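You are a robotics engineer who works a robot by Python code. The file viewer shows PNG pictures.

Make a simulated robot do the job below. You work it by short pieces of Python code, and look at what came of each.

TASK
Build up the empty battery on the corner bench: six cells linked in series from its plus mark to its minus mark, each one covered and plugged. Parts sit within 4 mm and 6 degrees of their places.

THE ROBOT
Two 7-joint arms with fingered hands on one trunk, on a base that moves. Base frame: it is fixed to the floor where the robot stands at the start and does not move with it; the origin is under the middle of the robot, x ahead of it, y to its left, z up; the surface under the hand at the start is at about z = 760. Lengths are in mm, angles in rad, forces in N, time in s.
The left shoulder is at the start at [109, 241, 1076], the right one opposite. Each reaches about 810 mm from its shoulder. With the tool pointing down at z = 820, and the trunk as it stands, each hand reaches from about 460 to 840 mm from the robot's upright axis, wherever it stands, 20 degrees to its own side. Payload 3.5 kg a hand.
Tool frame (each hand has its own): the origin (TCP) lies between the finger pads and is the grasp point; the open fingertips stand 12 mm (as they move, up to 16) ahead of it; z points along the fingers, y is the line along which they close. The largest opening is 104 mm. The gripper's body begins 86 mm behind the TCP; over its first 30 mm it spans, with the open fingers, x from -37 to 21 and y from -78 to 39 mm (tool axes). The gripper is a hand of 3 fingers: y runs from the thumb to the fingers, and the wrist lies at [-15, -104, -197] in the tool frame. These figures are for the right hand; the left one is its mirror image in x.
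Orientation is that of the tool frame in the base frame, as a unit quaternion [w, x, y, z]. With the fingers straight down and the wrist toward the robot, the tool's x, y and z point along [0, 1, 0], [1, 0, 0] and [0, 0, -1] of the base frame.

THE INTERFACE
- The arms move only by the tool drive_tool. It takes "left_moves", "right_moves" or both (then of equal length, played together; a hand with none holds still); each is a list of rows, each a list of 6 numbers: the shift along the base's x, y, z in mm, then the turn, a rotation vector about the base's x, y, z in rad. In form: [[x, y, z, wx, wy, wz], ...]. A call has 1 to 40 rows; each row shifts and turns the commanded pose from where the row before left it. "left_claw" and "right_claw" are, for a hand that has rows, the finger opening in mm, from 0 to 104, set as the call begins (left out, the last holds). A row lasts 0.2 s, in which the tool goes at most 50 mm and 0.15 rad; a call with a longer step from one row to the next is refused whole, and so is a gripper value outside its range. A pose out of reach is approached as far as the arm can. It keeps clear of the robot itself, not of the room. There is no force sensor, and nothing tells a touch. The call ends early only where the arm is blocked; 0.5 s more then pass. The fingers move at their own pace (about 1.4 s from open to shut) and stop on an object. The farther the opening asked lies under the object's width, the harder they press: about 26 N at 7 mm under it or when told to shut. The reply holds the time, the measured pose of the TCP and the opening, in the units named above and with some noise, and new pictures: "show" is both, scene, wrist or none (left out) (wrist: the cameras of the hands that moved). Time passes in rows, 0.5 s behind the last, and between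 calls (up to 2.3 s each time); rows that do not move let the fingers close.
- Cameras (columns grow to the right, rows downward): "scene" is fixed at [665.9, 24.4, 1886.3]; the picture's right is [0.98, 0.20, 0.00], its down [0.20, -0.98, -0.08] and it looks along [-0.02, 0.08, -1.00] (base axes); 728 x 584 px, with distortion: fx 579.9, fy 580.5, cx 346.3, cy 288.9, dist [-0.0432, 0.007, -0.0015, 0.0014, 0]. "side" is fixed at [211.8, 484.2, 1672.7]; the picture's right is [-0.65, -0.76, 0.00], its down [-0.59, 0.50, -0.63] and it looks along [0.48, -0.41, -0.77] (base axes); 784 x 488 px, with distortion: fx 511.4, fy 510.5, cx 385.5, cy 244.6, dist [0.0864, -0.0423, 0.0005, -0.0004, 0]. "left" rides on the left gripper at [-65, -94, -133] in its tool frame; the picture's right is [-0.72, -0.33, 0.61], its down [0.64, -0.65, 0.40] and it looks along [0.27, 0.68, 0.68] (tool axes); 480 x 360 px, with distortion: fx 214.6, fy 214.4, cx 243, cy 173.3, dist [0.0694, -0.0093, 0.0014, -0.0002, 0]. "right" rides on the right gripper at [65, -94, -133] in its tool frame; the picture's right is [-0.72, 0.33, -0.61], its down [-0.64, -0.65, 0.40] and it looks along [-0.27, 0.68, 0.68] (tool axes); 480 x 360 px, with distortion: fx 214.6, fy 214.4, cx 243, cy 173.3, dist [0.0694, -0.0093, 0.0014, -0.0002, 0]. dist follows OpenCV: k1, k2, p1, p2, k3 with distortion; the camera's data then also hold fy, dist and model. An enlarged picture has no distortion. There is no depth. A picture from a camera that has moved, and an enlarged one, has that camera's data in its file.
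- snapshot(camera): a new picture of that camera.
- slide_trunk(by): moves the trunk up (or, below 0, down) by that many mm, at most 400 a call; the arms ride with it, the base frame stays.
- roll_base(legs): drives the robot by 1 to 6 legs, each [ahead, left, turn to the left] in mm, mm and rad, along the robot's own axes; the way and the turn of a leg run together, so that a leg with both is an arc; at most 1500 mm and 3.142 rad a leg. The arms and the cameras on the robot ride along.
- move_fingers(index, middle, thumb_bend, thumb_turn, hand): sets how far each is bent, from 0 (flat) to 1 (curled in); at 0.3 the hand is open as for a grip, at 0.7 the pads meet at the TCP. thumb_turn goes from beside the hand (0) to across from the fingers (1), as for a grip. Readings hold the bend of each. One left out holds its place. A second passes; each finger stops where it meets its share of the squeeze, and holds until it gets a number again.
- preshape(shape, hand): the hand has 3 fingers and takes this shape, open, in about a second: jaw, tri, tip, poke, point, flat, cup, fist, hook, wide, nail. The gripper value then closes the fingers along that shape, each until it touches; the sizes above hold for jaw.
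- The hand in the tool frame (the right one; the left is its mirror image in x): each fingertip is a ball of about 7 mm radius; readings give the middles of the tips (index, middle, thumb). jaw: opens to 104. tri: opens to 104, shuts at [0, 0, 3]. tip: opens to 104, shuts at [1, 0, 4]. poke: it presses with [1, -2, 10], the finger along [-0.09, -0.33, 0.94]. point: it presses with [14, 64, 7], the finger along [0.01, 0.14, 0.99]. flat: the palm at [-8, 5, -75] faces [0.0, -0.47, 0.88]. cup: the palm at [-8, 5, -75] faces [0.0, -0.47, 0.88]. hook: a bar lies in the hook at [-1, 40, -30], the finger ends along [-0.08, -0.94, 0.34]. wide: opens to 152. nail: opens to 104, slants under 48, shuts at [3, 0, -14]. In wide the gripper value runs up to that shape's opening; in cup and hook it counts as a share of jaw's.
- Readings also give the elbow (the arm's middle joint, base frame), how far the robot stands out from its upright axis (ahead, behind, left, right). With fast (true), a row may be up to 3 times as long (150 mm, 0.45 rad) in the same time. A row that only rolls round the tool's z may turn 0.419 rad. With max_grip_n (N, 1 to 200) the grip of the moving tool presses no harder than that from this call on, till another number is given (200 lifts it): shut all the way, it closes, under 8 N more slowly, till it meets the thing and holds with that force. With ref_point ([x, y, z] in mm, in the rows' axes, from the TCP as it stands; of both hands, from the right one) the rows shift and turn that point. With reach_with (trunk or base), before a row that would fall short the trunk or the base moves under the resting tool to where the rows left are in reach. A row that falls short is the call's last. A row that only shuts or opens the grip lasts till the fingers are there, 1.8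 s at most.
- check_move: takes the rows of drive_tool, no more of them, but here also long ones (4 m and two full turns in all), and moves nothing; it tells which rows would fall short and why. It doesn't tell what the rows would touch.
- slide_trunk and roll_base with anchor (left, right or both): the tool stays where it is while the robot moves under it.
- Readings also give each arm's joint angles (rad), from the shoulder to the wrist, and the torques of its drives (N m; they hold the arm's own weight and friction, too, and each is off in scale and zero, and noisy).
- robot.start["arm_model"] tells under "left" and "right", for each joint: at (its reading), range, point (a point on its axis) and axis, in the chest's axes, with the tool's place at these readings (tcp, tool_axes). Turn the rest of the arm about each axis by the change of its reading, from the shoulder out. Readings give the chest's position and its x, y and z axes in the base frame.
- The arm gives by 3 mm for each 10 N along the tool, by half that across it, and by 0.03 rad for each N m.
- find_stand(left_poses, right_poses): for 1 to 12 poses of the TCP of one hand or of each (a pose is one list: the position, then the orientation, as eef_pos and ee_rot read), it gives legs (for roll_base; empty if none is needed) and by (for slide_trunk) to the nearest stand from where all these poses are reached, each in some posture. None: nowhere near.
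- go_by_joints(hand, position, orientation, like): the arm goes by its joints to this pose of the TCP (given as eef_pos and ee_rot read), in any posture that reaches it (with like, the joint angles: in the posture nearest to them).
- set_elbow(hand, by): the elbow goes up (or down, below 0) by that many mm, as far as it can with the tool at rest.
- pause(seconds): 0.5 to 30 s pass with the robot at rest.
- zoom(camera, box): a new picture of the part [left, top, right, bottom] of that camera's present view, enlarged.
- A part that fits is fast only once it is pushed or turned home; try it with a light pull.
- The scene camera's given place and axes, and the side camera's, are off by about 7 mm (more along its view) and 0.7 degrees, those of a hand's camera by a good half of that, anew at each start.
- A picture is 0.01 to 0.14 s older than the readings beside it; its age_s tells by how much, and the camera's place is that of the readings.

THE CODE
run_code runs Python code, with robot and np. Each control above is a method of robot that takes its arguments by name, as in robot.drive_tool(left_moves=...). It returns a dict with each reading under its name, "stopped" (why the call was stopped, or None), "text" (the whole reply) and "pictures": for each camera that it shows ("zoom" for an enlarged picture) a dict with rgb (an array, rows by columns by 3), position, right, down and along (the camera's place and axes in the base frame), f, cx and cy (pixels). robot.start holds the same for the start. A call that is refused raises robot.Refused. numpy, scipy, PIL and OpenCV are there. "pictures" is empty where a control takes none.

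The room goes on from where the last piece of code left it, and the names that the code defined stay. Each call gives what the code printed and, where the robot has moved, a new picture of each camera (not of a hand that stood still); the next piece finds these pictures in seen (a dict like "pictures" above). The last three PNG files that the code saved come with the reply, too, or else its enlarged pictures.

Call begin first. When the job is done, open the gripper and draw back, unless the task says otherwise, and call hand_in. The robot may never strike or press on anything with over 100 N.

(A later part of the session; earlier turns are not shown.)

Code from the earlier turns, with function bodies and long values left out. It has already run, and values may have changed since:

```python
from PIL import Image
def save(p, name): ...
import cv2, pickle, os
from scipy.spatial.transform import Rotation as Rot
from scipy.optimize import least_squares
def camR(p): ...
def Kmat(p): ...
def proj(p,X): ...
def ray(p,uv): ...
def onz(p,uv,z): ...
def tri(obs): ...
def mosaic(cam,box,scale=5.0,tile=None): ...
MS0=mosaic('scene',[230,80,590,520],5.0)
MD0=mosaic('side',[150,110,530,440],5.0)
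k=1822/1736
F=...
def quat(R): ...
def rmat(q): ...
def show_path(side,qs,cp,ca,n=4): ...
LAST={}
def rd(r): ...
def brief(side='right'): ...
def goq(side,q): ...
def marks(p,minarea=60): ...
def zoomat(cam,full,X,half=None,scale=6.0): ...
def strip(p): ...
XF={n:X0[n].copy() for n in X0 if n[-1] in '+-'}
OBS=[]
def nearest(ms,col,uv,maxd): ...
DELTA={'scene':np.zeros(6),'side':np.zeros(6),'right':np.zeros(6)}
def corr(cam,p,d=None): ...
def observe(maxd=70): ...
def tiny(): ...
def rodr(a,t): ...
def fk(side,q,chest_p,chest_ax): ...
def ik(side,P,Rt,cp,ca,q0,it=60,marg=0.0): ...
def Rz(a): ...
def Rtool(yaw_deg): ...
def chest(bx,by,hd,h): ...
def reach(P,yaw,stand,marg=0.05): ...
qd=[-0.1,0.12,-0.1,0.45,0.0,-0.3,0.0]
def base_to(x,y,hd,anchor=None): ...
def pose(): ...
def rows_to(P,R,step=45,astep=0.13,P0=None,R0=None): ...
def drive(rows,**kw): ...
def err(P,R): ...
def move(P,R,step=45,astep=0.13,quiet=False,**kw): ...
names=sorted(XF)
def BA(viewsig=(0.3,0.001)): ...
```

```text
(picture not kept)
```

```python
bad={('D-',6),('B-',11),('B-',12),('A-',16)}
OBS=[o for o in OBS if (o[2],o[4]) not in bad]
def Rax(ax,deg): return Rot.from_rotvec(np.array(ax,float)/np.linalg.norm(ax)*np.radians(deg)).as_matrix()
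def pz(s=0.5): rd(robot.pause(seconds=s))
r=move([700,150,1090],Rtool(45)@Rax([1,0,0],-30)); pz(); observe(40)
r=move([720,110,1090],Rtool(45)@Rax([0,1,0],-30)); pz(); observe(40)
r=move([720,100,1090],Rtool(60)@Rax([0,1,0],35)); pz(); observe(40)
r=move([740,60,1090],Rtool(80)@Rax([1,0,0],25)); pz(); observe(40)
r=move([760,100,1100],Rtool(70)@Rax([1,0,0],-45)); pz(); observe(40)
BA((0.3,0.0015))
tiny()
```

```text
at [698.8, 148.5, 1088.9] err [1.2 1.5 1.1] [-0.25 -0.03  0.  ] open 104.0 q [1.457, 0.808, -1.175, 2.353, 0.56, -1.251, 1.114] elb [627.6, -263.8, 1134.7]
view 17 ['A+', 'B-', 'B+', 'C-', 'C+']
at [719.2, 109.2, 1089.6] err [0.8 0.8 0.4] [ 0.37  0.05 -0.37] open 104.0 q [1.805, 0.511, -1.353, 2.037, 0.934, -1.803, 0.747] elb [652.2, -170.4, 1207.2]
view 18 ['B+', 'C-', 'C+']
at [721.3, 100.5, 1093.1] err [-1.3 -0.5 -3.1] [-0.06  0.29  0.43] open 104.0 q [1.401, 0.782, -0.878, 1.606, 1.826, -1.318, 0.269] elb [623.9, -256.6, 1125.5]
view 19 ['A-', 'A+', 'B-', 'D-', 'D+']
at [737.1, 62.2, 1087.2] err [ 2.9 -2.2  2.8] [ 0.38 -0.14  0.13] open 104.0 q [1.721, 0.552, -1.133, 1.471, 1.555, -1.808, -0.12] elb [649.3, -185.1, 1195.7]
view 20 ['A+', 'B-', 'B+', 'C+', 'D-', 'D+', 'E+', 'F+']
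at [761.1, 99.1, 1100.2] err [-1.1  0.9 -0.2] [-0.06  0.56  0.05] open 104.0 q [1.007, 1.058, -0.737, 2.025, 1.518, -0.447, -0.169] elb [569.1, -339.5, 1088.9]
view 21 ['A+', 'B-', 'B+', 'C-', 'C+']
scene [-3.19  0.93 -8.67] [-0.28  0.02  0.56]
side [ 0.71  2.03 -7.43] [-0.5   0.09  0.12]
right [1.93 0.3  1.37] [ 0.22  0.44 -0.  ]
A+ [688.76 362.75 947.46] [0.33 0.43 0.6 ]
A- [603.2  374.26 948.03] [0.34 0.43 0.63]
B+ [881.17 375.89 948.2 ] [0.48 0.52 0.66]
B- [795.69 386.23 948.03] [0.4  0.49 0.63]
C+ [948.99 384.74 948.28] [0.57 0.57 0.7 ]
C- [963.23 299.81 948.3 ] [0.55 0.48 0.67]
D+ [647.82  97.4  947.65] [0.22 0.24 0.54]
D- [562.93 111.37 947.89] [0.25 0.27 0.57]
E+ [629.56  31.72 947.84] [0.23 0.24 0.54]
E- [545.49  50.39 947.55] [0.24 0.26 0.55]
F+ [715.58 -40.01 948.72] [0.27 0.26 0.57]
F- [ 707.93 -125.51  948.72] [0.33 0.31 0.67]
rms 1.4141006953653803 worst [('right', 'B-', 21, array([21.3,  0.2])), ('right', 'A+', 21, array([-3.4, -0.7])), ('right', 'F-', 1, array([ 3.1, -1.7])), ('right', 'A+', 20, array([-0.4, -2.7])), ('right', 'A+', 19, array([ 1. , -2.6])), ('right', 'D+', 12, array([ 0.5, -2.4])), ('right', 'D-', 12, array([-1.4,  1.7])), ('right', 'A+', 9, array([-0.1,  1.5]))]
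[[ 0.09  0.13  0.01 -1.14  3.22 -3.46]
 [-0.16  0.14  0.13 -0.81 -1.   -0.96]
 [ 0.04  0.08  0.25 -0.45  1.87  0.63]
 [-0.29 -0.23  0.1   1.78 -3.35  1.2 ]
 [-0.13  0.1   0.48 -1.   -0.14 -0.72]
 [ 0.08  0.12 -0.81 -1.46  0.38 -1.73]
 [-0.17  0.01 -0.08  0.36 -2.45 -0.53]
 [-0.42  0.2  -0.08 -0.11  0.08  0.87]
 [-0.06 -0.26  0.95 -0.29 -1.78  0.71]
 [ 0.27 -0.07 -0.5   0.52  0.49  0.14]
 [ 0.45  0.31  0.45  0.07  1.8  -1.55]
 [ 0.09 -0.   -0.98 -1.43  0.48  0.98]
 [-0.1   0.08 -0.32  1.06 -1.97 -0.34]
 [ 0.18 -0.15  0.42  0.61  1.97  0.07]
 [ 0.07 -0.29 -0.04  0.99 -0.37  2.04]
 [-0.08 -0.01 -0.01  0.13 -0.76 -0.04]
 [-0.03 -0.15 -0.08  1.84 -0.25  0.55]
 [ 0.12  0.12  0.12 -2.14  1.4   0.48]
 [ 0.08 -0.31 -0.05  2.24  0.16  1.71]
 [-0.18  0.25  0.21 -0.45 -0.55 -0.68]
 [ 0.15 -0.1  -0.46  0.06  0.75 -0.26]]
at 48 s; pictures: scene, right, side, tiny.png
```

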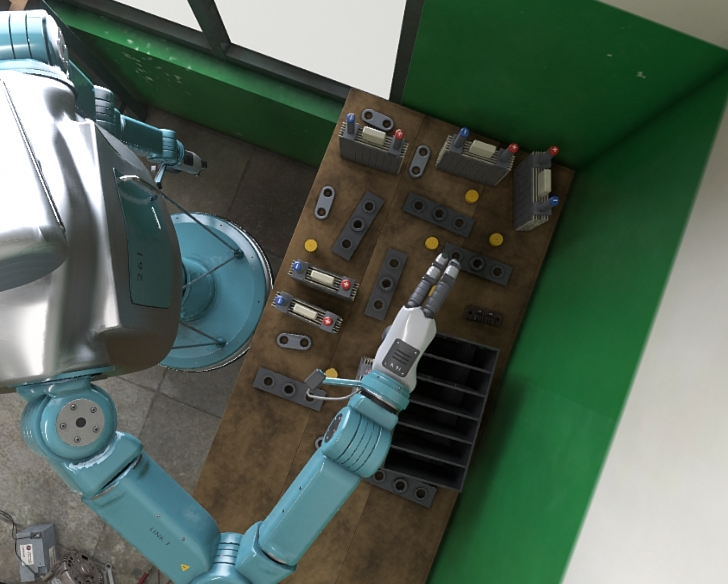

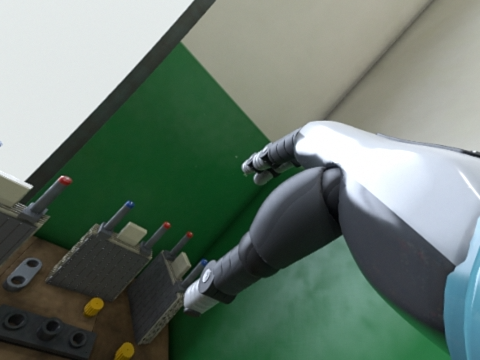

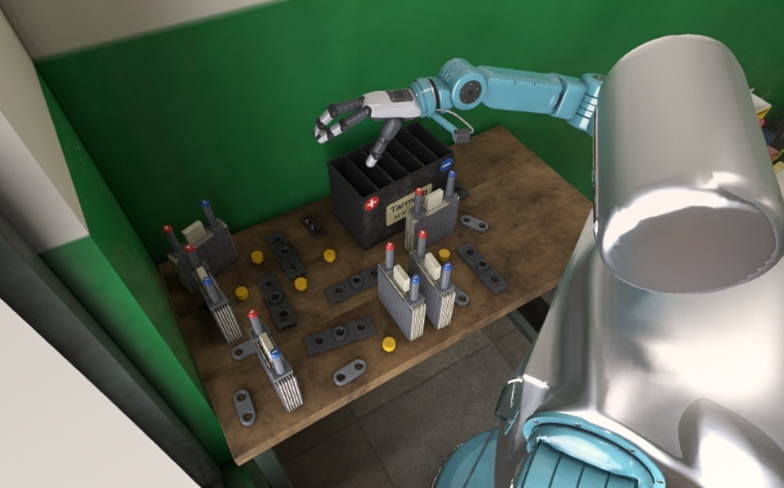

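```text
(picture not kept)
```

```python
OBS=[o for o in OBS if (o[2],o[4]) not in {('B-',21)}]
def Rside(psi):
    d=np.array([np.cos(np.radians(psi)),np.sin(np.radians(psi)),0]); x=np.array([0,0,1.]); return np.c_[x,np.cross(d,x),d]
print(robot.check_move(right_moves=rows_to([690,110,1150],Rside(80)))['text'])
r=move([690,110,1150],Rside(80))
def warp_plane(p,O,U,V,ur,vr,s):
    us=np.arange(ur[0],ur[1],1/s); vs=np.arange(vr[0],vr[1],1/s); uu,vv=np.meshgrid(us,vs)
    X=np.asarray(O)+uu.reshape(-1,1)*np.asarray(U)+vv.reshape(-1,1)*np.asarray(V)
    uv=proj(p,X).astype(np.float32)
    return cv2.remap(np.asarray(p['rgb']),uv[:,0].reshape(uu.shape),uv[:,1].reshape(uu.shape),cv2.INTER_CUBIC)
def grid(im,ur,vr,s,g=10,lab=20,col=(0,255,255)):
    im=im.copy(); ov=im.copy()
    for u in np.arange(np.ceil(ur[0]/g)*g,ur[1],g):
        x=int(round((u-ur[0])*s)); cv2.line(ov,(x,0),(x,im.shape[0]),col,1)
    for v in np.arange(np.ceil(vr[0]/g)*g,vr[1],g):
        y=int(round((v-vr[0])*s)); cv2.line(ov,(0,y),(im.shape[1],y),col,1)
    im=cv2.addWeighted(ov,0.3,im,0.7,0)
    for u in np.arange(np.ceil(ur[0]/lab)*lab,ur[1],lab): cv2.putText(im,'%d'%u,(int((u-ur[0])*s)-8,10),cv2.FONT_HERSHEY_SIMPLEX,0.35,(255,255,0),1)
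    for v in np.arange(np.ceil(vr[0]/lab)*lab,vr[1],lab): cv2.putText(im,'%d'%v,(0,int((v-vr[0])*s)+4),cv2.FONT_HERSHEY_SIMPLEX,0.35,(255,255,0),1)
    return im
Z6=[[0.,0,0,0,0,0]]
def claw(o,n=1,**kw):
    r=drive(Z6*n,right_claw=o,**kw); print('open',LAST['right_opening'],LAST['right_bend'],LAST['right_fingertips']); return r
def profile():
    P,R=pose(); full=robot.snapshot(camera='scene')['pictures']['scene']
    z=corr('scene',zoomat('scene',corr('scene',full),P-R[:,2]*35,scale=4.0))
    return grid(warp_plane(z,P,R[:,1],R[:,2],(-70,70),(-95,25),3.5),(-70,70),(-95,25),3.5)
ims=[]
for o in (86,35,10): claw(o); ims.append(profile())
rd(robot.preshape(shape='nail',hand='right'))
for o in (48,28,10): claw(o); ims.append(profile())
Image.fromarray(np.vstack([np.hstack(ims[:3]),np.hstack(ims[3:])])).save('prof.png')
```

```text
right hand would fall short: row 13 (row 13: joint 4 at its end (1 is at the shoulder); short by 6.0 mm and 0.105 rad; the last pose is in reach with the trunk moved by 50.0 mm; with reach_with the robot looks for a place from which the rows are in reach)
right fingertips at the last pose, as now bent (base frame): [[747.0, 102.0, 1156.0], [749.0, 103.0, 1139.0], [632.0, 122.0, 1150.0]]
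at [695.7, 108.2, 1147.5] err [-5.7  1.8  2.5] [ 2.83  4.07 -1.33] open 104.0 q [0.368, 0.29, -0.124, 2.512, 0.393, -1.04, 1.613] elb [462.5, -197.5, 902.4]
open 87.8 [0.37, 0.38, 0.36, 0.98] [[5.3, 49.1, 5.2], [-10.7, 49.2, 4.0], [0.5, -48.8, 4.4]]
open 36.3 [0.57, 0.57, 0.56, 1.0] [[5.9, 24.1, 4.2], [-11.3, 25.1, 4.5], [0.3, -24.7, 2.3]]
open 9.7 [0.67, 0.66, 0.66, 1.0] [[6.3, 12.3, 3.8], [-11.2, 11.9, 3.9], [-0.7, -12.7, 2.3]]
open 48.8 [0.6, 0.93, 0.38, 1.0] [[1.0, 31.1, -14.2], [-9.2, -4.0, -46.6], [0.7, -32.6, -13.4]]
open 28.6 [0.71, 0.93, 0.5, 1.0] [[2.2, 20.6, -13.8], [-9.2, -4.0, -46.6], [2.4, -22.3, -15.1]]
open 10.0 [0.74, 0.93, 0.5, 1.0] [[3.2, 12.3, -13.8], [-9.2, -4.0, -46.6], [2.5, -13.3, -14.7]]
at 62 s; pictures: scene, right, side, prof.png
```

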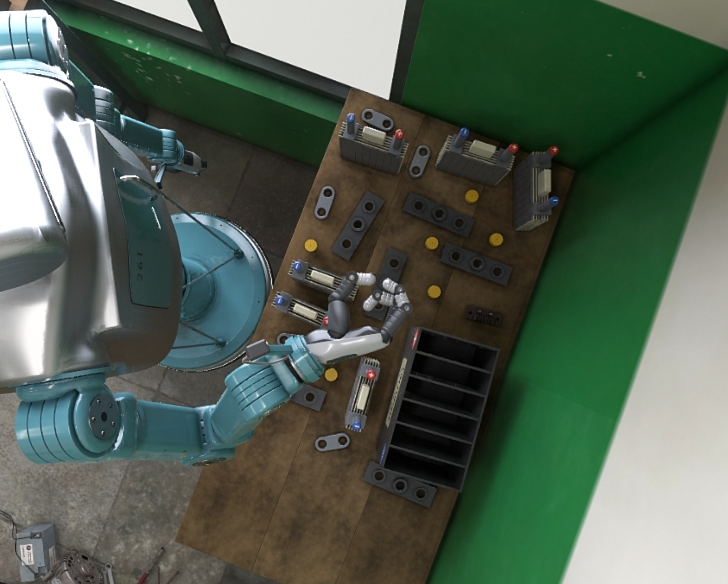

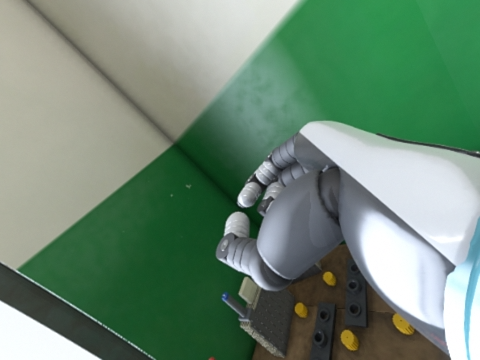

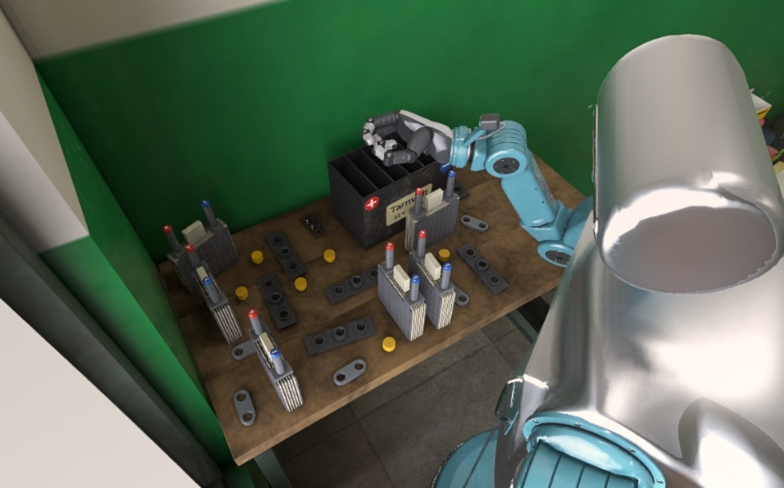

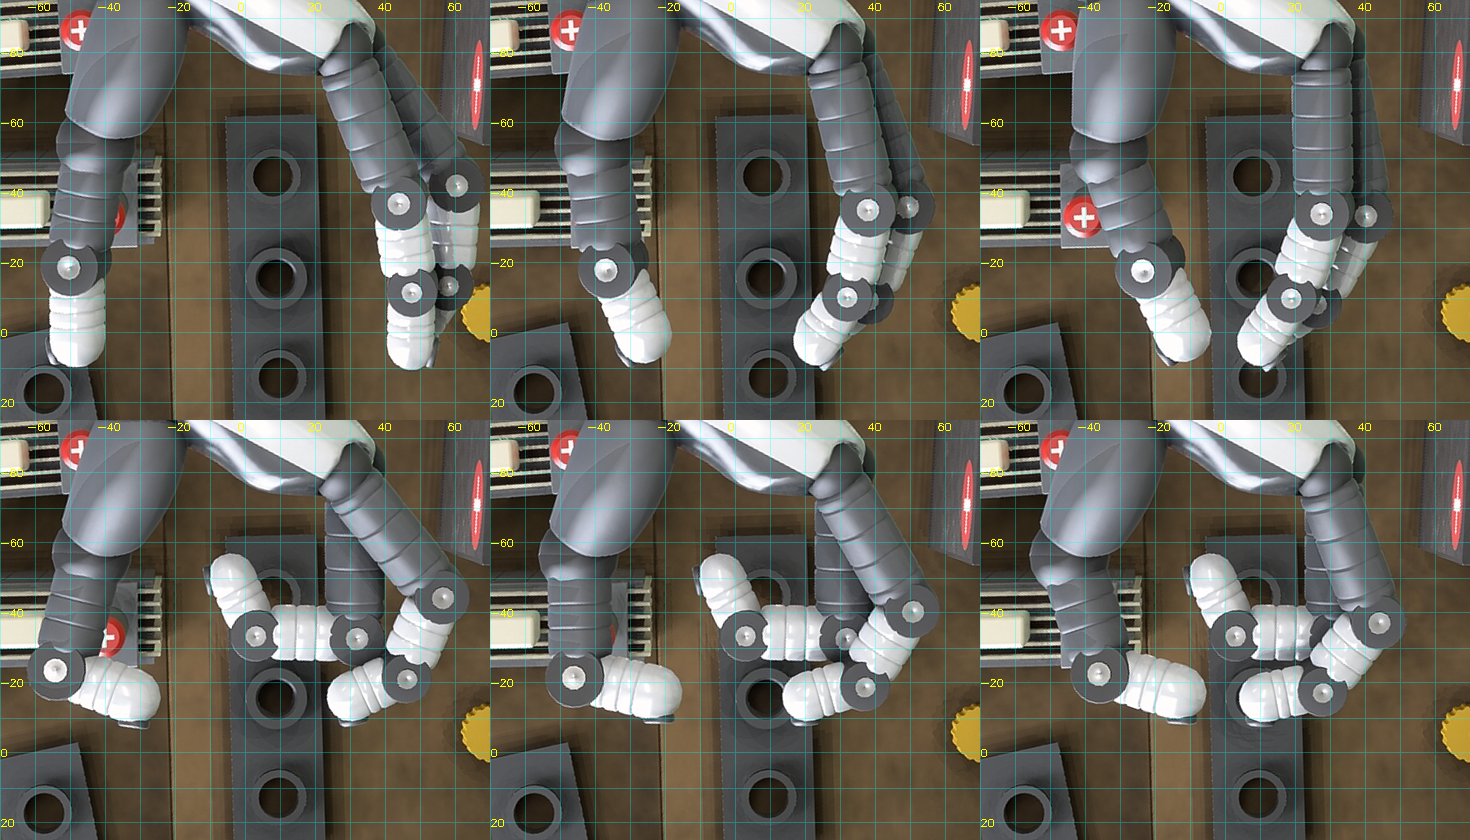

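```python
rd(robot.preshape(shape='wide',hand='right'))
ims=[]
for o in (125,112,96): claw(o); ims.append(profile())
Image.fromarray(np.hstack(ims)).save('prof.png')
r=move([720,60,1150],Rtool(50)@Rax([1,0,0],-30))
r=move([700,-60,1130],Rtool(40))
BA((0.4,0.0015))
CS=corr('scene',MS0); CD=corr('side',MD0)
X1={}
for n,(a,b) in F.items():
    X,e=tri([(CS,np.array(a)*k),(CD,b)]); X1[n]=X
    if n[-1] not in '+-': print(n,X,np.round(e,1))
for a,b in (('FL','BL'),('FL','FR'),('BL','BR'),('FR','BR'),('FL','FLb'),('L1a','L1b'),('L5a','L5b'),('K2a','K2b'),('K5a','K5b')): print(a,b,np.linalg.norm(X1[a]-X1[b]))
```

```text
open 125.7 [0.25, 0.24, 0.0, 1.0] [[6.2, 69.0, -3.6], [-11.2, 70.1, -2.0], [-0.3, -69.5, -4.1]]
open 113.3 [0.28, 0.28, 0.15, 0.98] [[6.5, 63.4, 1.1], [-10.8, 62.9, 1.1], [1.0, -63.8, -1.2]]
open 93.5 [0.33, 0.33, 0.35, 0.98] [[5.9, 55.3, 4.1], [-10.6, 56.3, 3.7], [0.2, -56.3, 2.0]]
at [719.0, 60.7, 1149.9] err [ 1.  -0.7  0.1] [ 0.11 -0.12  0.05] open 93.2 q [1.112, 0.922, -0.461, 2.327, 1.019, -1.281, 0.579] elb [590.0, -309.1, 1091.2]
at [699.9, -60.7, 1129.4] err [0.1 0.7 0.6] [-0.1   0.05 -0.05] open 93.2 q [1.299, 1.087, -0.471, 2.187, 1.431, -1.744, 0.564] elb [575.8, -343.7, 1142.2]
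scene [-2.64  0.65 -8.91] [-0.29 -0.01  0.54]
side [ 0.66  1.55 -7.63] [-0.53  0.09  0.09]
right [2.08 0.13 1.35] [ 0.22  0.41 -0.02]
A+ [688.66 362.88 947.47] [0.36 0.46 0.67]
A- [603.11 374.38 948.06] [0.37 0.47 0.69]
B+ [881.11 376.09 948.1 ] [0.52 0.55 0.72]
B- [795.65 386.39 948.01] [0.44 0.52 0.7 ]
C+ [948.94 384.97 948.16] [0.62 0.61 0.76]
C- [963.22 300.02 948.18] [0.6  0.51 0.74]
D+ [647.81  97.5  947.71] [0.24 0.26 0.61]
D- [562.9  111.43 947.99] [0.27 0.29 0.65]
E+ [629.56  31.8  947.91] [0.26 0.27 0.62]
E- [545.48  50.43 947.69] [0.26 0.28 0.63]
F+ [715.65 -39.92 948.69] [0.3  0.29 0.65]
F- [ 708.04 -125.48  948.61] [0.36 0.36 0.73]
rms 0.5069630274849714 worst [('right', 'F-', 1, array([ 3.1, -1.6])), ('right', 'A+', 20, array([-0.4, -2.7])), ('right', 'A+', 19, array([ 0.9, -2.6])), ('right', 'D+', 12, array([ 0.5, -2.4])), ('right', 'D-', 12, array([-1.3,  1.7])), ('right', 'E-', 12, array([ 1.5, -0.4])), ('right', 'A+', 9, array([-0.1,  1.5])), ('right', 'E+', 12, array([ 0.7, -1.4]))]
[[ 0.13  0.21  0.03 -1.11  3.   -3.29]
 [-0.24  0.22  0.18 -0.72 -0.83 -0.76]
 [ 0.08  0.11  0.39 -0.43  1.78  0.75]
 [-0.42 -0.32  0.11  1.79 -2.99  1.05]
 [-0.18  0.17  0.61 -0.95 -0.15 -0.53]
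 [ 0.08  0.18 -0.84 -1.38  0.34 -1.65]
 [-0.29 -0.   -0.07  0.32 -2.3  -0.49]
 [-0.58  0.27 -0.08  0.01  0.27  0.91]
 [-0.07 -0.28  1.02 -0.31 -1.78  0.77]
 [ 0.36 -0.08 -0.57  0.39  0.64  0.13]
 [ 0.67  0.41  0.51  0.1   1.4  -1.3 ]
 [ 0.22 -0.01 -1.18 -1.56  0.75  0.78]
 [-0.17  0.05 -0.36  1.02 -1.69 -0.45]
 [ 0.24 -0.17  0.53  0.35  1.37  0.07]
 [ 0.08 -0.42 -0.08  0.66 -0.48  1.68]
 [-0.12 -0.03 -0.02  0.14 -0.66 -0.03]
 [-0.06 -0.23 -0.07  1.66 -0.31  0.6 ]
 [ 0.2   0.19  0.2  -1.81  1.27  0.44]
 [ 0.1  -0.51 -0.07  1.76  0.17  1.77]
 [-0.19  0.4   0.25 -0.09 -0.36 -0.56]
 [ 0.21 -0.23 -1.19  0.37  0.43 -0.69]]
P1 [854.16 325.71 783.68] [0.3 0.3]
P2 [915.4  250.61 784.12] [0.3 0.3]
P3 [793.82 219.61 783.34] [0.2 0.2]
P4 [814.35 127.58 785.73] [0.5 0.5]
P6 [649.64 -65.23 785.64] [0.4 0.4]
FL [782.3   52.15 932.74] [0.2 0.2]
BL [919.17  40.03 928.38] [0.6 0.6]
BR [ 896.62 -202.17  930.16] [0.5 0.5]
FR [ 760.41 -189.56  930.71] [0.2 0.2]
FLb [783.07  52.32 761.2 ] [0.4 0.4]
tcorner [1051.99  421.57  758.3 ] [0.8 0.8]
L1a [624.77 450.41 769.34] [0.4 0.4]
L1b [663.94 440.13 770.12] [0.5 0.5]
L5a [ 657.15 -199.66  769.84] [0.9 0.9]
L5b [ 694.77 -185.66  768.59] [0.5 0.5]
K2a [755.37 288.47 775.07] [0.4 0.4]
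K2m [797.82 278.77 781.55] [0.3 0.3]
K2b [839.68 269.55 775.76] [0.1 0.1]
K3a [844.15 205.11 776.1 ] [0.4 0.4]
K3m [886.85 196.94 784.23] [0.3 0.3]
K3b [929.38 189.96 775.88] [0.1 0.1]
K5a [ 533.19 -101.56  773.1 ] [0.5 0.5]
K5m [ 575.72 -107.78  783.48] [0.5 0.5]
K5b [ 618.15 -114.84  776.88] [0.4 0.4]
FL BL 137.47461128865223
FL FR 242.70875039140088
BL BR 243.25973407337733
FR BR 136.78626346613208
FL FLb 171.54295270511886
L1a L1b 40.5014989914219
L5a L5b 40.156751100138244
K2a K2b 86.40806684539831
K5a K5b 86.07382044803764
at 71 s; pictures: scene, right, side, prof.png
```

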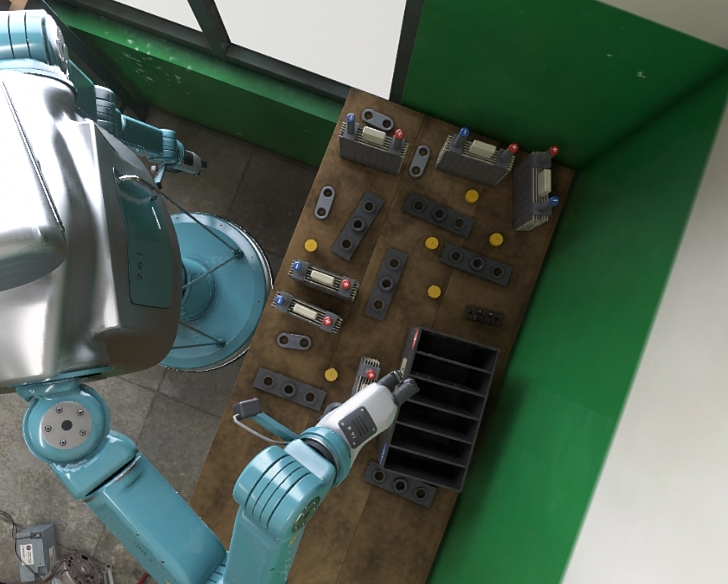

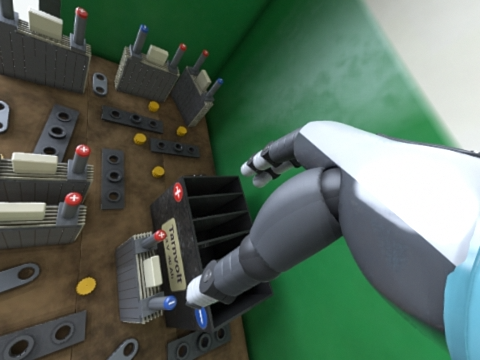

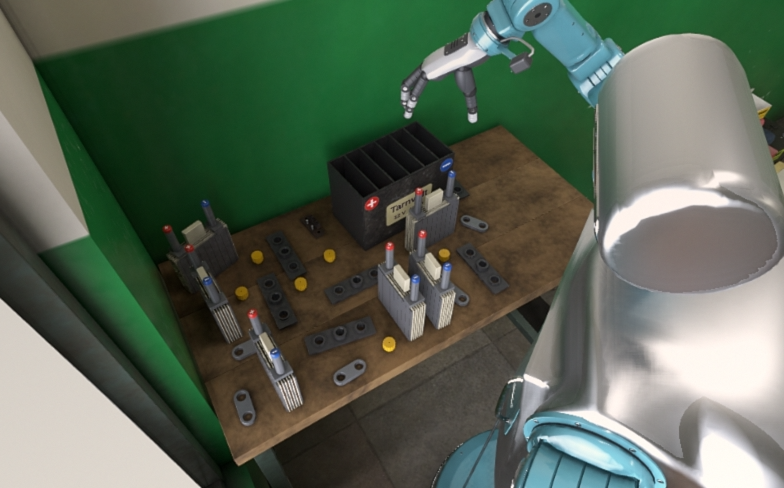

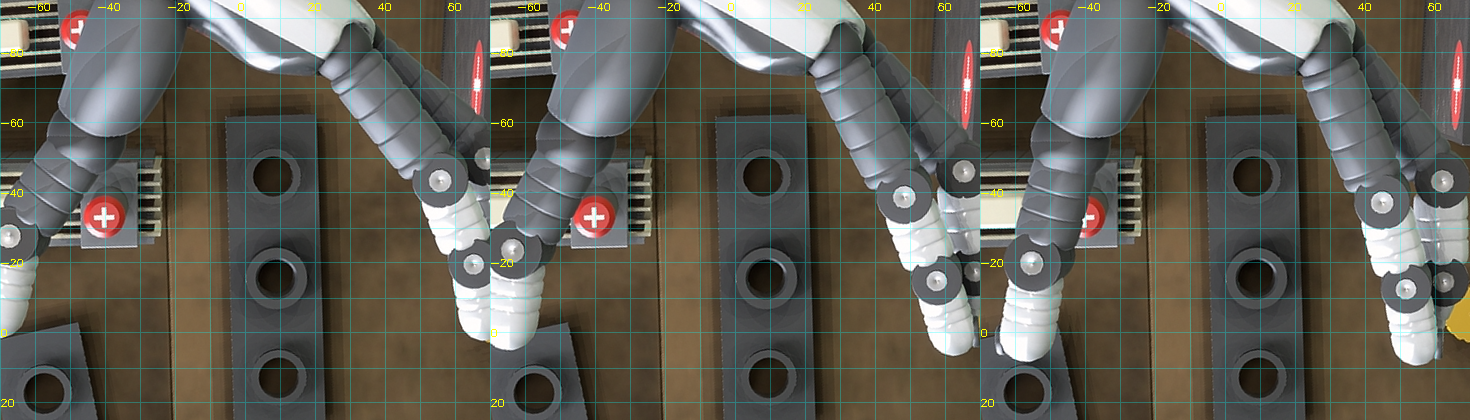

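```python
def uvec(deg): return np.array([np.cos(np.radians(deg)),np.sin(np.radians(deg)),0.])
ZU=np.array([0,0,1.])
def top(p,c,z,yaw,ur,vr,s,gain=1.0,g=10,lab=20):
    im=warp_plane(p,[c[0],c[1],z],uvec(yaw),-uvec(yaw+90),ur,vr,s)
    if gain!=1: im=np.clip(255*(im/255.)**(1/gain),0,255).astype(np.uint8)
    return grid(im,ur,vr,s,g,lab) if g else im
CC=np.mean([onz(CS,np.array(F[n][0])*k,931)[0] for n in('FL','BL','BR','FR')],0); print(CC)
a=top(CS,CC,931,-5.25,(-80,80),(-130,130),4,1.8); b=top(CD,CC,931,-5.25,(-80,80),(-130,130),4,1.8)
Image.fromarray(np.hstack([a,b])).save('z1.png')
def cellpose(c):
    d=XF[c+'+']-XF[c+'-']; return (XF[c+'+']+XF[c+'-'])/2,np.degrees(np.arctan2(d[1],d[0]))
for c in 'ABCDEF': print(c,*cellpose(c))
m,yw=cellpose('F')
ims=[]
for off in (0,16):
    ims.append(grid(warp_plane(CD,np.r_[m[:2],0]+uvec(yw+90)*off,uvec(yw),-ZU,(-75,75),(-960,-750),3.5),(-75,75),(-960,-750),3.5))
m,yw=cellpose('E')
ims.append(top(CS,m,880,yw+90,(-35,35),(-105,105),3.5))
Image.fromarray(np.hstack(ims)).save('z2.png')
```

```text
[839.58 -74.69 931.  ]
A [645.88 368.63 947.77] -7.657368045245643
B [838.38 381.24 948.05] -6.874430714776428
C [956.08 342.5  948.17] 99.54269302015517
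D [605.36 104.46 947.85] -9.31894810672038
E [587.52  41.11 947.8 ] -12.494565892680784
F [711.84 -82.7  948.65] 84.91696006427155
at 71 s; pictures: z1.png, z2.png
```

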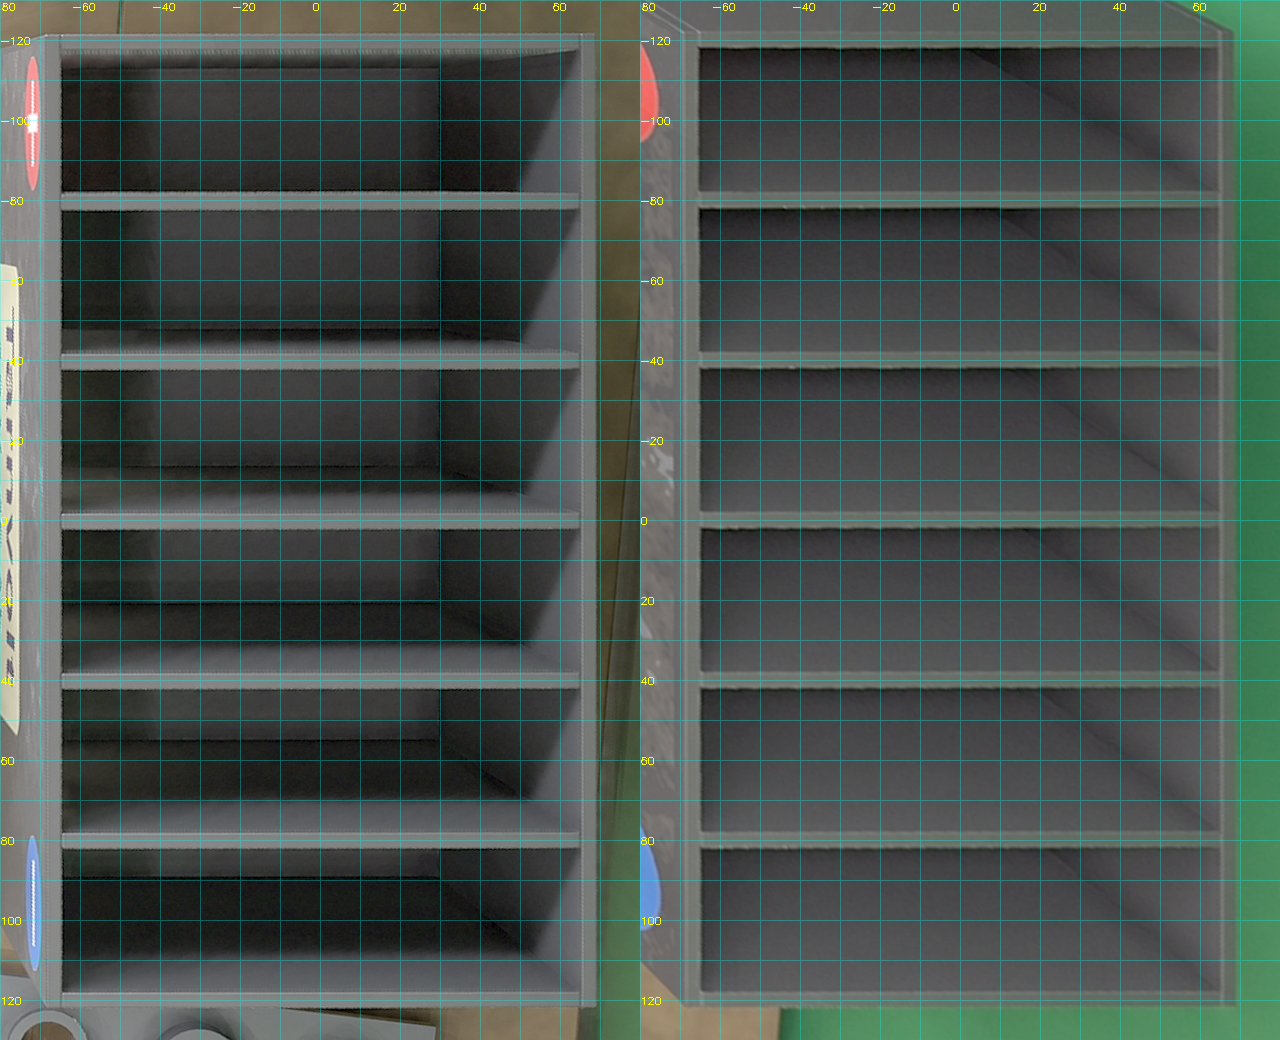

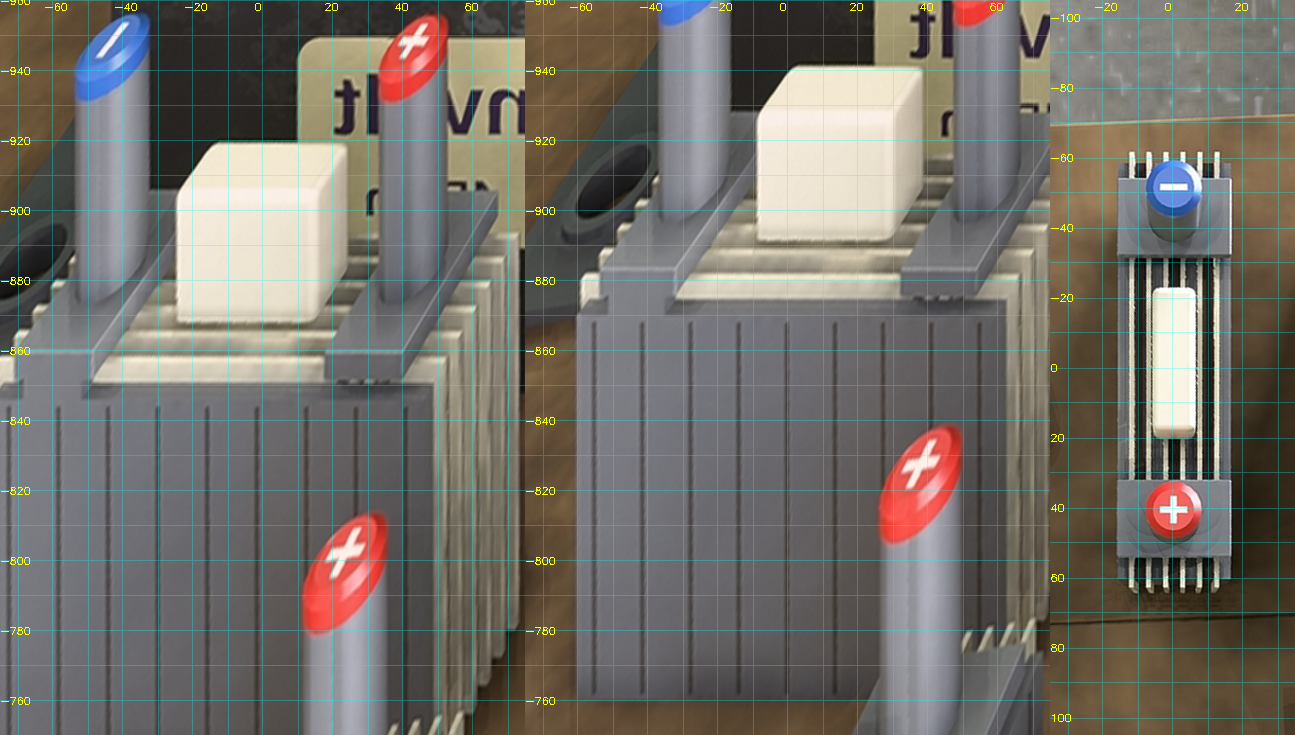

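```python
CY=-5.25; CC=np.array([839.6,-74.7,931.])
def slot(i): return CC+uvec(CY+90)*(140-40*i)
def path_ok(wps,stand,q0,marg=0.04):
    cp,ca=chest(*stand); q=np.array(q0); out=[]
    q,ok=ik('right',np.array(wps[0][0],float),Rtool(wps[0][1]),cp,ca,q,it=100,marg=marg)
    if not ok: return 'start'
    emin=1e9
    for j,(a,b) in enumerate(zip(wps[:-1],wps[1:])):
        n=int(max(np.linalg.norm(np.subtract(a[0],b[0]))/70,abs(a[1]-b[1])/25))+1
        for s in np.linspace(0,1,n+1)[1:]:
            q,ok=ik('right',np.array(a[0])*(1-s)+np.array(b[0])*s,Rtool(a[1]*(1-s)+b[1]*s),cp,ca,q,it=40,marg=marg)
            if not ok: return 'seg%d'%j
            emin=min(emin,fk('right',q,cp,ca)[2][3][2])
    return 'ok%d'%emin
def cellpath(c,yaw,i):
    m,_=cellpose(c); s=slot(i)
    return [([700,-60,1130],40),([m[0],m[1],1020],yaw),([m[0],m[1],940],yaw),([m[0],m[1],1150],yaw),([s[0],s[1],1150],CY),([s[0],s[1],948],CY)]
for stand in [(196,47,.354,100),(196,47,.354,150),(196,47,.354,200),(230,60,.354,150),(230,60,.354,200),(230,30,.45,150),(230,30,.45,200),(230,30,.45,250)]:
    print(stand,[path_ok(cellpath(*a),stand,LAST['right_joint angles']) for a in (('F',85,6),('E',167.5,5),('D',171,3),('D',171,1))])
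```

```text
(196, 47, 0.354, 100) ['ok1080', 'ok1039', 'ok1057', 'ok1057']
(196, 47, 0.354, 150) ['ok1118', 'ok1069', 'ok1083', 'ok1083']
(196, 47, 0.354, 200) ['ok1150', 'ok1112', 'ok1124', 'ok1124']
(230, 60, 0.354, 150) ['ok1142', 'ok1060', 'ok1070', 'ok1070']
(230, 60, 0.354, 200) ['ok1169', 'ok1104', 'ok1112', 'ok1112']
(230, 30, 0.45, 150) ['ok1169', 'ok1061', 'ok1069', 'ok1069']
(230, 30, 0.45, 200) ['ok1181', 'ok1103', 'ok1110', 'ok1110']
(230, 30, 0.45, 250) ['ok1207', 'ok1144', 'ok1151', 'ok1151']
at 71 s; pictures: none, as the robot has not moved
```

```python
def meanpose(n=3):
    Ps=[];Rs=[]
    for i in range(n):
        pz(); P,R=pose(); Ps.append(P); Rs.append(R)
    return np.mean(Ps,0),Rot.from_matrix(np.array(Rs)).mean().as_matrix(),np.std(Ps,0)
def settle(P,R,tol=0.5,atol=0.2,it=3,n=3):
    for i in range(it+1):
        P0,R0,sd=meanpose(n); e=np.asarray(P,float)-P0; w=Rot.from_matrix(R@R0.T).as_rotvec()
        if (np.abs(e).max()<tol and np.degrees(np.abs(w).max())<atol) or i==it: break
        if np.abs(e).max()>12: print('large error',e); break
        drive([[float(x) for x in np.r_[e,w]]])
    print('settled',P0.round(1),'err',e.round(2),np.degrees(w).round(2),'its',i); return P0,R0
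def go(P,R,step=45,astep=0.13,**kw):
    rows=rows_to(P,R,step,astep); t=robot.check_move(right_moves=rows[:40])['text']
    if not t.startswith('every row'): print('NOT MOVED:',t); raise RuntimeError('reach')
    r=move(P,R,step,astep,**kw)
    if r['stopped']: raise RuntimeError(r['stopped'])
    return r
def postgrasp(c,fingers_on,z=940):
    m,yw=cellpose(c)
    if fingers_on=='-': yw+=180
    R=Rtool(yw+1.6); P=np.r_[m[:2],z]-R@np.array([-1.2,1.8,0]); return P,R
def view(cam,X,scale=4.0):
    full=robot.snapshot(camera=cam)['pictures'][cam]; return corr(cam,zoomat(cam,corr(cam,full),X,scale=scale))
def row(ims,name='z1.png'):
    ims=[np.asarray(i['rgb']) if isinstance(i,dict) else i for i in ims]; h=max(i.shape[0] for i in ims)
    Image.fromarray(np.hstack([np.pad(i,((0,h-i.shape[0]),(0,0),(0,0))) for i in ims]).astype(np.uint8)).save(name)
P,R=postgrasp('F','+')
go(P+[0,0,60],R,right_claw=116)
settle(P+[0,0,25],R) if go(P+[0,0,25],R,step=20) else None
print(LAST['right_fingertips'])
row([view('side',P,5),view('right',P,2),view('scene',P,5)])
```

```text
at [709.7, -82.8, 1000.0] err [ 0.8 -1.6  0. ] [-0.34  0.12 -0.39] open 114.7 q [0.808, 1.175, -0.394, 1.944, 1.742, -1.415, -0.578] elb [534.5, -373.3, 1095.8]
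at [712.6, -83.4, 964.9] err [-2.1 -1.   0.1] [ 0.23 -0.01  0.07] open 114.7 q [0.717, 1.178, -0.408, 1.943, 1.695, -1.337, -0.618] elb [528.8, -379.0, 1088.3]
settled [710.7 -86.  964.9] err [-0.17  1.58  0.1 ] [-0.23  0.01  0.07] its 3
[[6.0, 64.7, -0.3], [-11.1, 64.8, 0.5], [0.5, -65.3, -1.3]]
at 81 s; pictures: scene, right, side, z1.png
```

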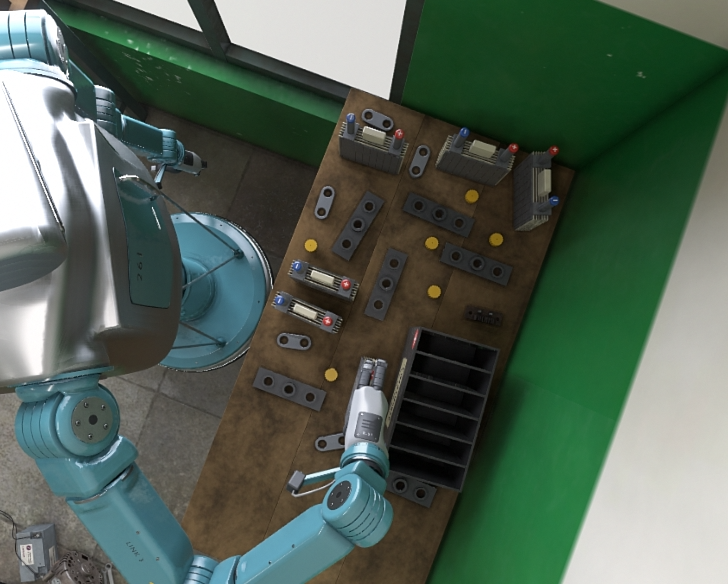

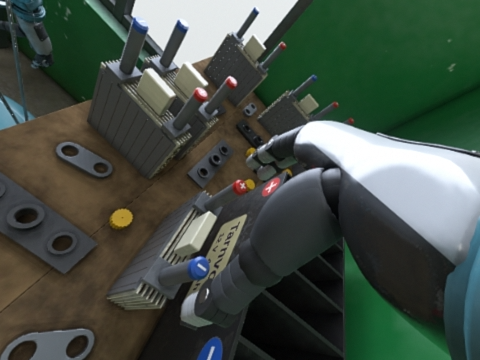

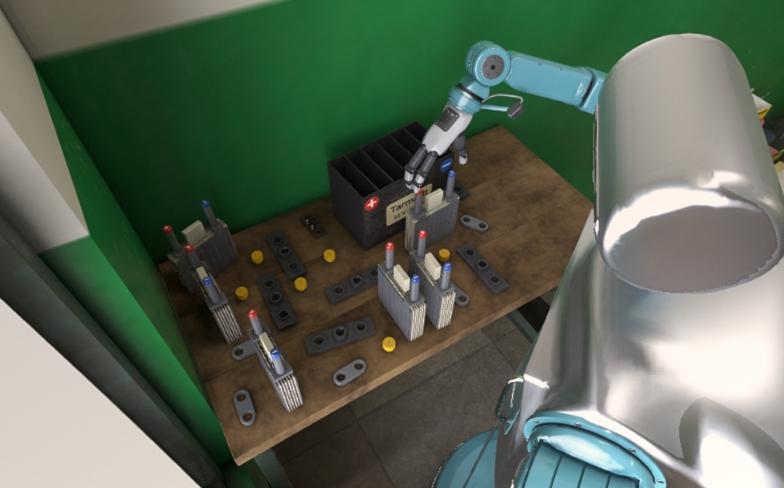

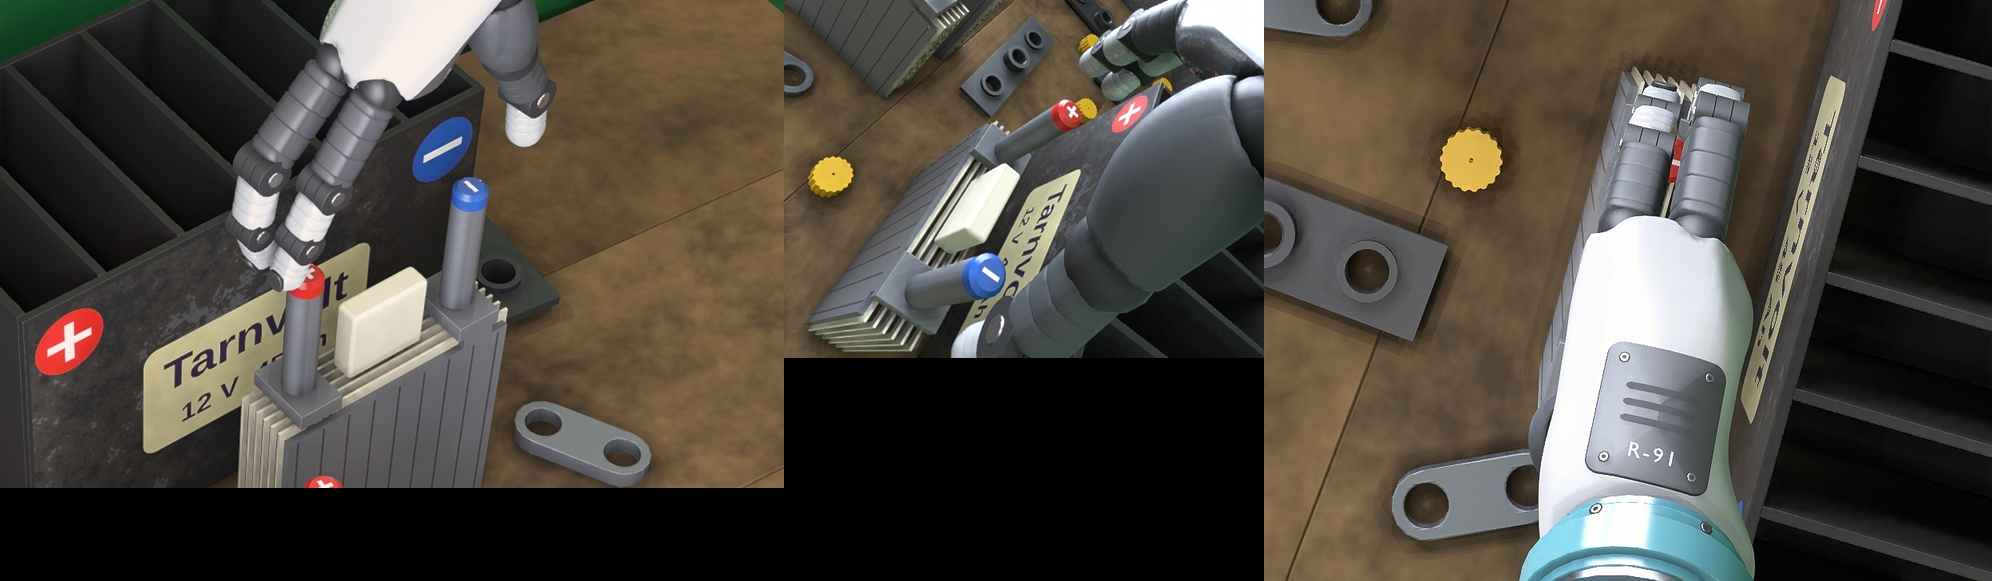

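```python
def st1(d):
    drive([[float(x) for x in d]+[0,0,0]]); p1=pose()[0]; P0,R0,sd=meanpose(3)
    print(d,'first',(p1-P-[0,0,25]).round(1),'mean',(P0-P-[0,0,25]).round(2),'sd',sd.round(2),np.degrees(Rot.from_matrix(R0@R.T).as_rotvec()).round(2))
for d in ([0,0,0],[0,0,0],[0,1,0],[0,1,0],[0,1,0],[0,-1,0],[0,-1,0],[0,-1,0],[1,0,0],[1,0,0],[-1,0,0],[-1,0,0],[-1,0,0]): st1(d)
tiny()
```

```text
[0, 0, 0] first [ 0.2 -1.6 -0.1] mean [ 0.17 -1.58 -0.1 ] sd [0. 0. 0.] [ 0.23 -0.01 -0.07]
[0, 0, 0] first [ 0.2 -1.6 -0.1] mean [ 0.17 -1.58 -0.1 ] sd [0. 0. 0.] [ 0.23 -0.01 -0.07]
[0, 1, 0] first [ 1.   0.1 -0.5] mean [ 0.93  0.06 -0.3 ] sd [0.05 0.05 0.  ] [ 0.23 -0.01 -0.07]
[0, 1, 0] first [ 0.1 -0.3  0.5] mean [ 0.07 -0.31  0.53] sd [0.   0.05 0.05] [ 0.23 -0.01 -0.07]
[0, 1, 0] first [0.5 2.  0.8] mean [0.37 2.06 0.8 ] sd [0.   0.05 0.  ] [ 0.23 -0.01 -0.07]
[0, -1, 0] first [0.5 1.4 0.1] mean [0.57 1.39 0.  ] sd [0.   0.05 0.  ] [ 0.23 -0.01 -0.07]
[0, -1, 0] first [-0.3  0.  -0.6] mean [-0.33  0.19 -0.7 ] sd [0.   0.05 0.  ] [ 0.23 -0.01 -0.19]
[0, -1, 0] first [-0.3 -1.9 -0.1] mean [-0.23 -1.91 -0.2 ] sd [0.   0.05 0.  ] [ 0.23 -0.01 -0.19]
[1, 0, 0] first [-0.2 -0.6 -0.6] mean [-0.23 -0.64 -0.6 ] sd [0.   0.05 0.  ] [ 0.23 -0.01 -0.19]
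[1, 0, 0] first [ 2.6 -0.6 -0.2] mean [ 2.57 -0.64 -0.2 ] sd [0.   0.05 0.  ] [ 0.23 -0.01 -0.19]
[-1, 0, 0] first [ 2.6 -0.7 -0.2] mean [ 2.57 -0.68 -0.2 ] sd [0. 0. 0.] [ 0.23 -0.01 -0.19]
[-1, 0, 0] first [ 1.  -2.1 -1. ] mean [ 0.97 -2.01 -1.1 ] sd [0.   0.05 0.  ] [ 0.23 -0.01 -0.19]
[-1, 0, 0] first [-0.3 -1.2 -2.1] mean [-0.37 -1.24 -2.13] sd [0.05 0.05 0.05] [ 0.23 -0.01 -0.07]
at 106 s; pictures: scene, side, tiny.png
```

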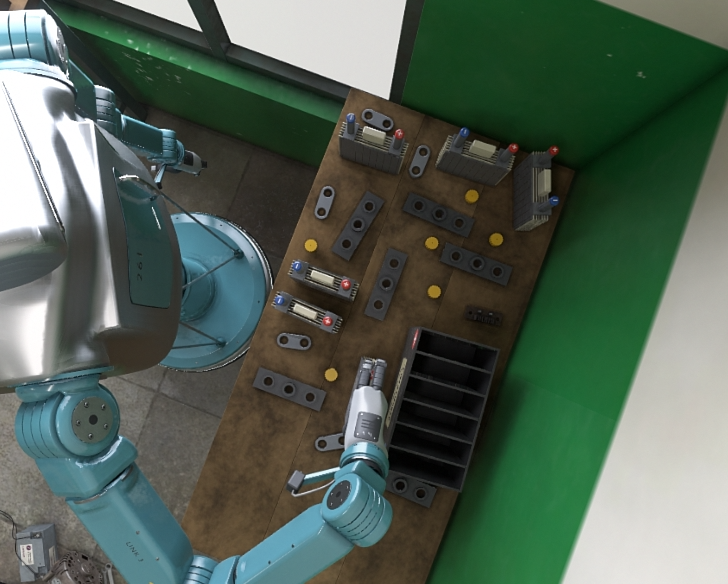

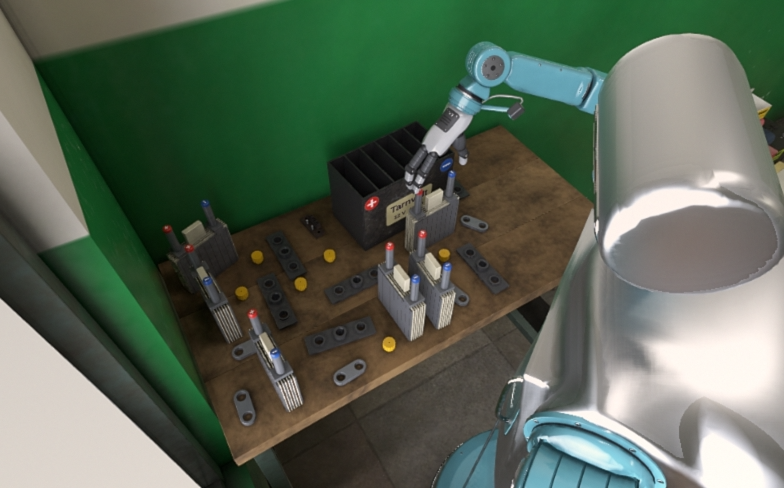

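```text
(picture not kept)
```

```python
full=robot.snapshot(camera='scene')['pictures']['scene']
Xh=P+[0,10,60]
def handpic(): return corr('scene',zoomat('scene',corr('scene',full),Xh,scale=6))
ref=handpic(); g0=cv2.cvtColor(np.asarray(ref['rgb']),cv2.COLOR_RGB2GRAY).astype(np.float32)
Pr,Rr=pose()
c=proj(ref,Pr+Rr@np.array([-3,45,-50]))[0].astype(int); T0=g0[c[1]-45:c[1]+45,c[0]-35:c[0]+35]
def subpix(res):
    _,_,_,l=cv2.minMaxLoc(res); x,y=l
    dx=0.5*(res[y,x-1]-res[y,x+1])/(res[y,x-1]-2*res[y,x]+res[y,x+1]); dy=0.5*(res[y-1,x]-res[y+1,x])/(res[y-1,x]-2*res[y,x]+res[y+1,x])
    return np.array([x+dx,y+dy])
cum=np.zeros(3)
for d in ([0,0,0],[0,1,0],[0,1,0],[1,0,1],[0,-1,0],[-1,0,0],[0,0,1],[0,0,-1],[0.1,0,0],[-0.1,0,0],[0,0.1,0],[0,0,3],[0,0,-3]):
    drive([[float(x) for x in d]+[0,0,0]]); pz(); cum+=d
    z=handpic(); g=cv2.cvtColor(np.asarray(z['rgb']),cv2.COLOR_RGB2GRAY).astype(np.float32)
    uv=subpix(cv2.matchTemplate(g,T0,cv2.TM_CCOEFF_NORMED))+[35,45]
    zz=Pr[2]+50; dd=onz(z,uv,zz+pose()[0][2]-Pr[2])[0]-onz(ref,c,zz)[0]
    print('cmd',cum,'read',pose()[0]-Pr,'seen',dd[:2],LAST['right_joint angles'],LAST['chest position'])
row([ref])
```

```text
cmd [0. 0. 0.] read [-0.1  0.   0. ] seen [-0.  0.] [0.693, 1.194, -0.396, 1.95, 1.71, -1.321, -0.628] [245.8, 67.7, 1181.6]
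cmd [0. 1. 0.] read [-0.9  2.2  1. ] seen [-0.22  1.35] [0.698, 1.19, -0.398, 1.951, 1.707, -1.323, -0.623] [245.8, 67.7, 1181.6]
cmd [0. 2. 0.] read [-1.1  3.  -0.2] seen [-0.35  2.39] [0.7, 1.189, -0.4, 1.953, 1.703, -1.323, -0.62] [245.8, 67.7, 1181.6]
cmd [1. 2. 1.] read [1.2 1.7 1.3] seen [0.57 1.6 ] [0.703, 1.187, -0.398, 1.948, 1.707, -1.328, -0.623] [245.8, 67.7, 1181.6]
cmd [1. 1. 1.] read [1.5 0.6 3.8] seen [0.46 1.7 ] [0.707, 1.187, -0.398, 1.948, 1.707, -1.33, -0.621] [245.8, 67.7, 1181.6]
cmd [0. 1. 1.] read [-0.9  1.5  3. ] seen [-0.3   1.33] [0.703, 1.19, -0.396, 1.951, 1.709, -1.328, -0.62] [245.7, 67.7, 1181.6]
cmd [0. 1. 2.] read [-0.8  1.6  3. ] seen [-0.26  1.46] [0.703, 1.19, -0.396, 1.951, 1.709, -1.328, -0.62] [245.8, 67.7, 1181.6]
cmd [0. 1. 1.] read [-0.5  1.8  3.7] seen [-0.31  1.15] [0.7, 1.192, -0.396, 1.951, 1.709, -1.326, -0.621] [245.8, 67.7, 1181.6]
cmd [0.1 1.  1. ] read [-0.5  1.8  3.7] seen [-0.34  1.13] [0.7, 1.192, -0.396, 1.951, 1.709, -1.326, -0.621] [245.8, 67.7, 1181.6]
cmd [0. 1. 1.] read [-0.5  1.8  3.7] seen [-0.33  1.1 ] [0.7, 1.192, -0.396, 1.951, 1.709, -1.326, -0.621] [245.8, 67.7, 1181.6]
cmd [0.  1.1 1. ] read [-0.9  1.5  2.3] seen [-0.78  1.49] [0.7, 1.192, -0.396, 1.955, 1.709, -1.325, -0.62] [245.8, 67.7, 1181.6]
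cmd [0.  1.1 4. ] read [0.2 2.8 6. ] seen [-0.87  1.57] [0.707, 1.192, -0.394, 1.955, 1.712, -1.332, -0.614] [245.8, 67.7, 1181.6]
cmd [0.  1.1 1. ] read [-1.4  1.4  2.2] seen [-0.81  1.52] [0.7, 1.192, -0.396, 1.955, 1.709, -1.325, -0.62] [245.8, 67.7, 1181.6]
at 119 s; pictures: scene, side, z1.png
```

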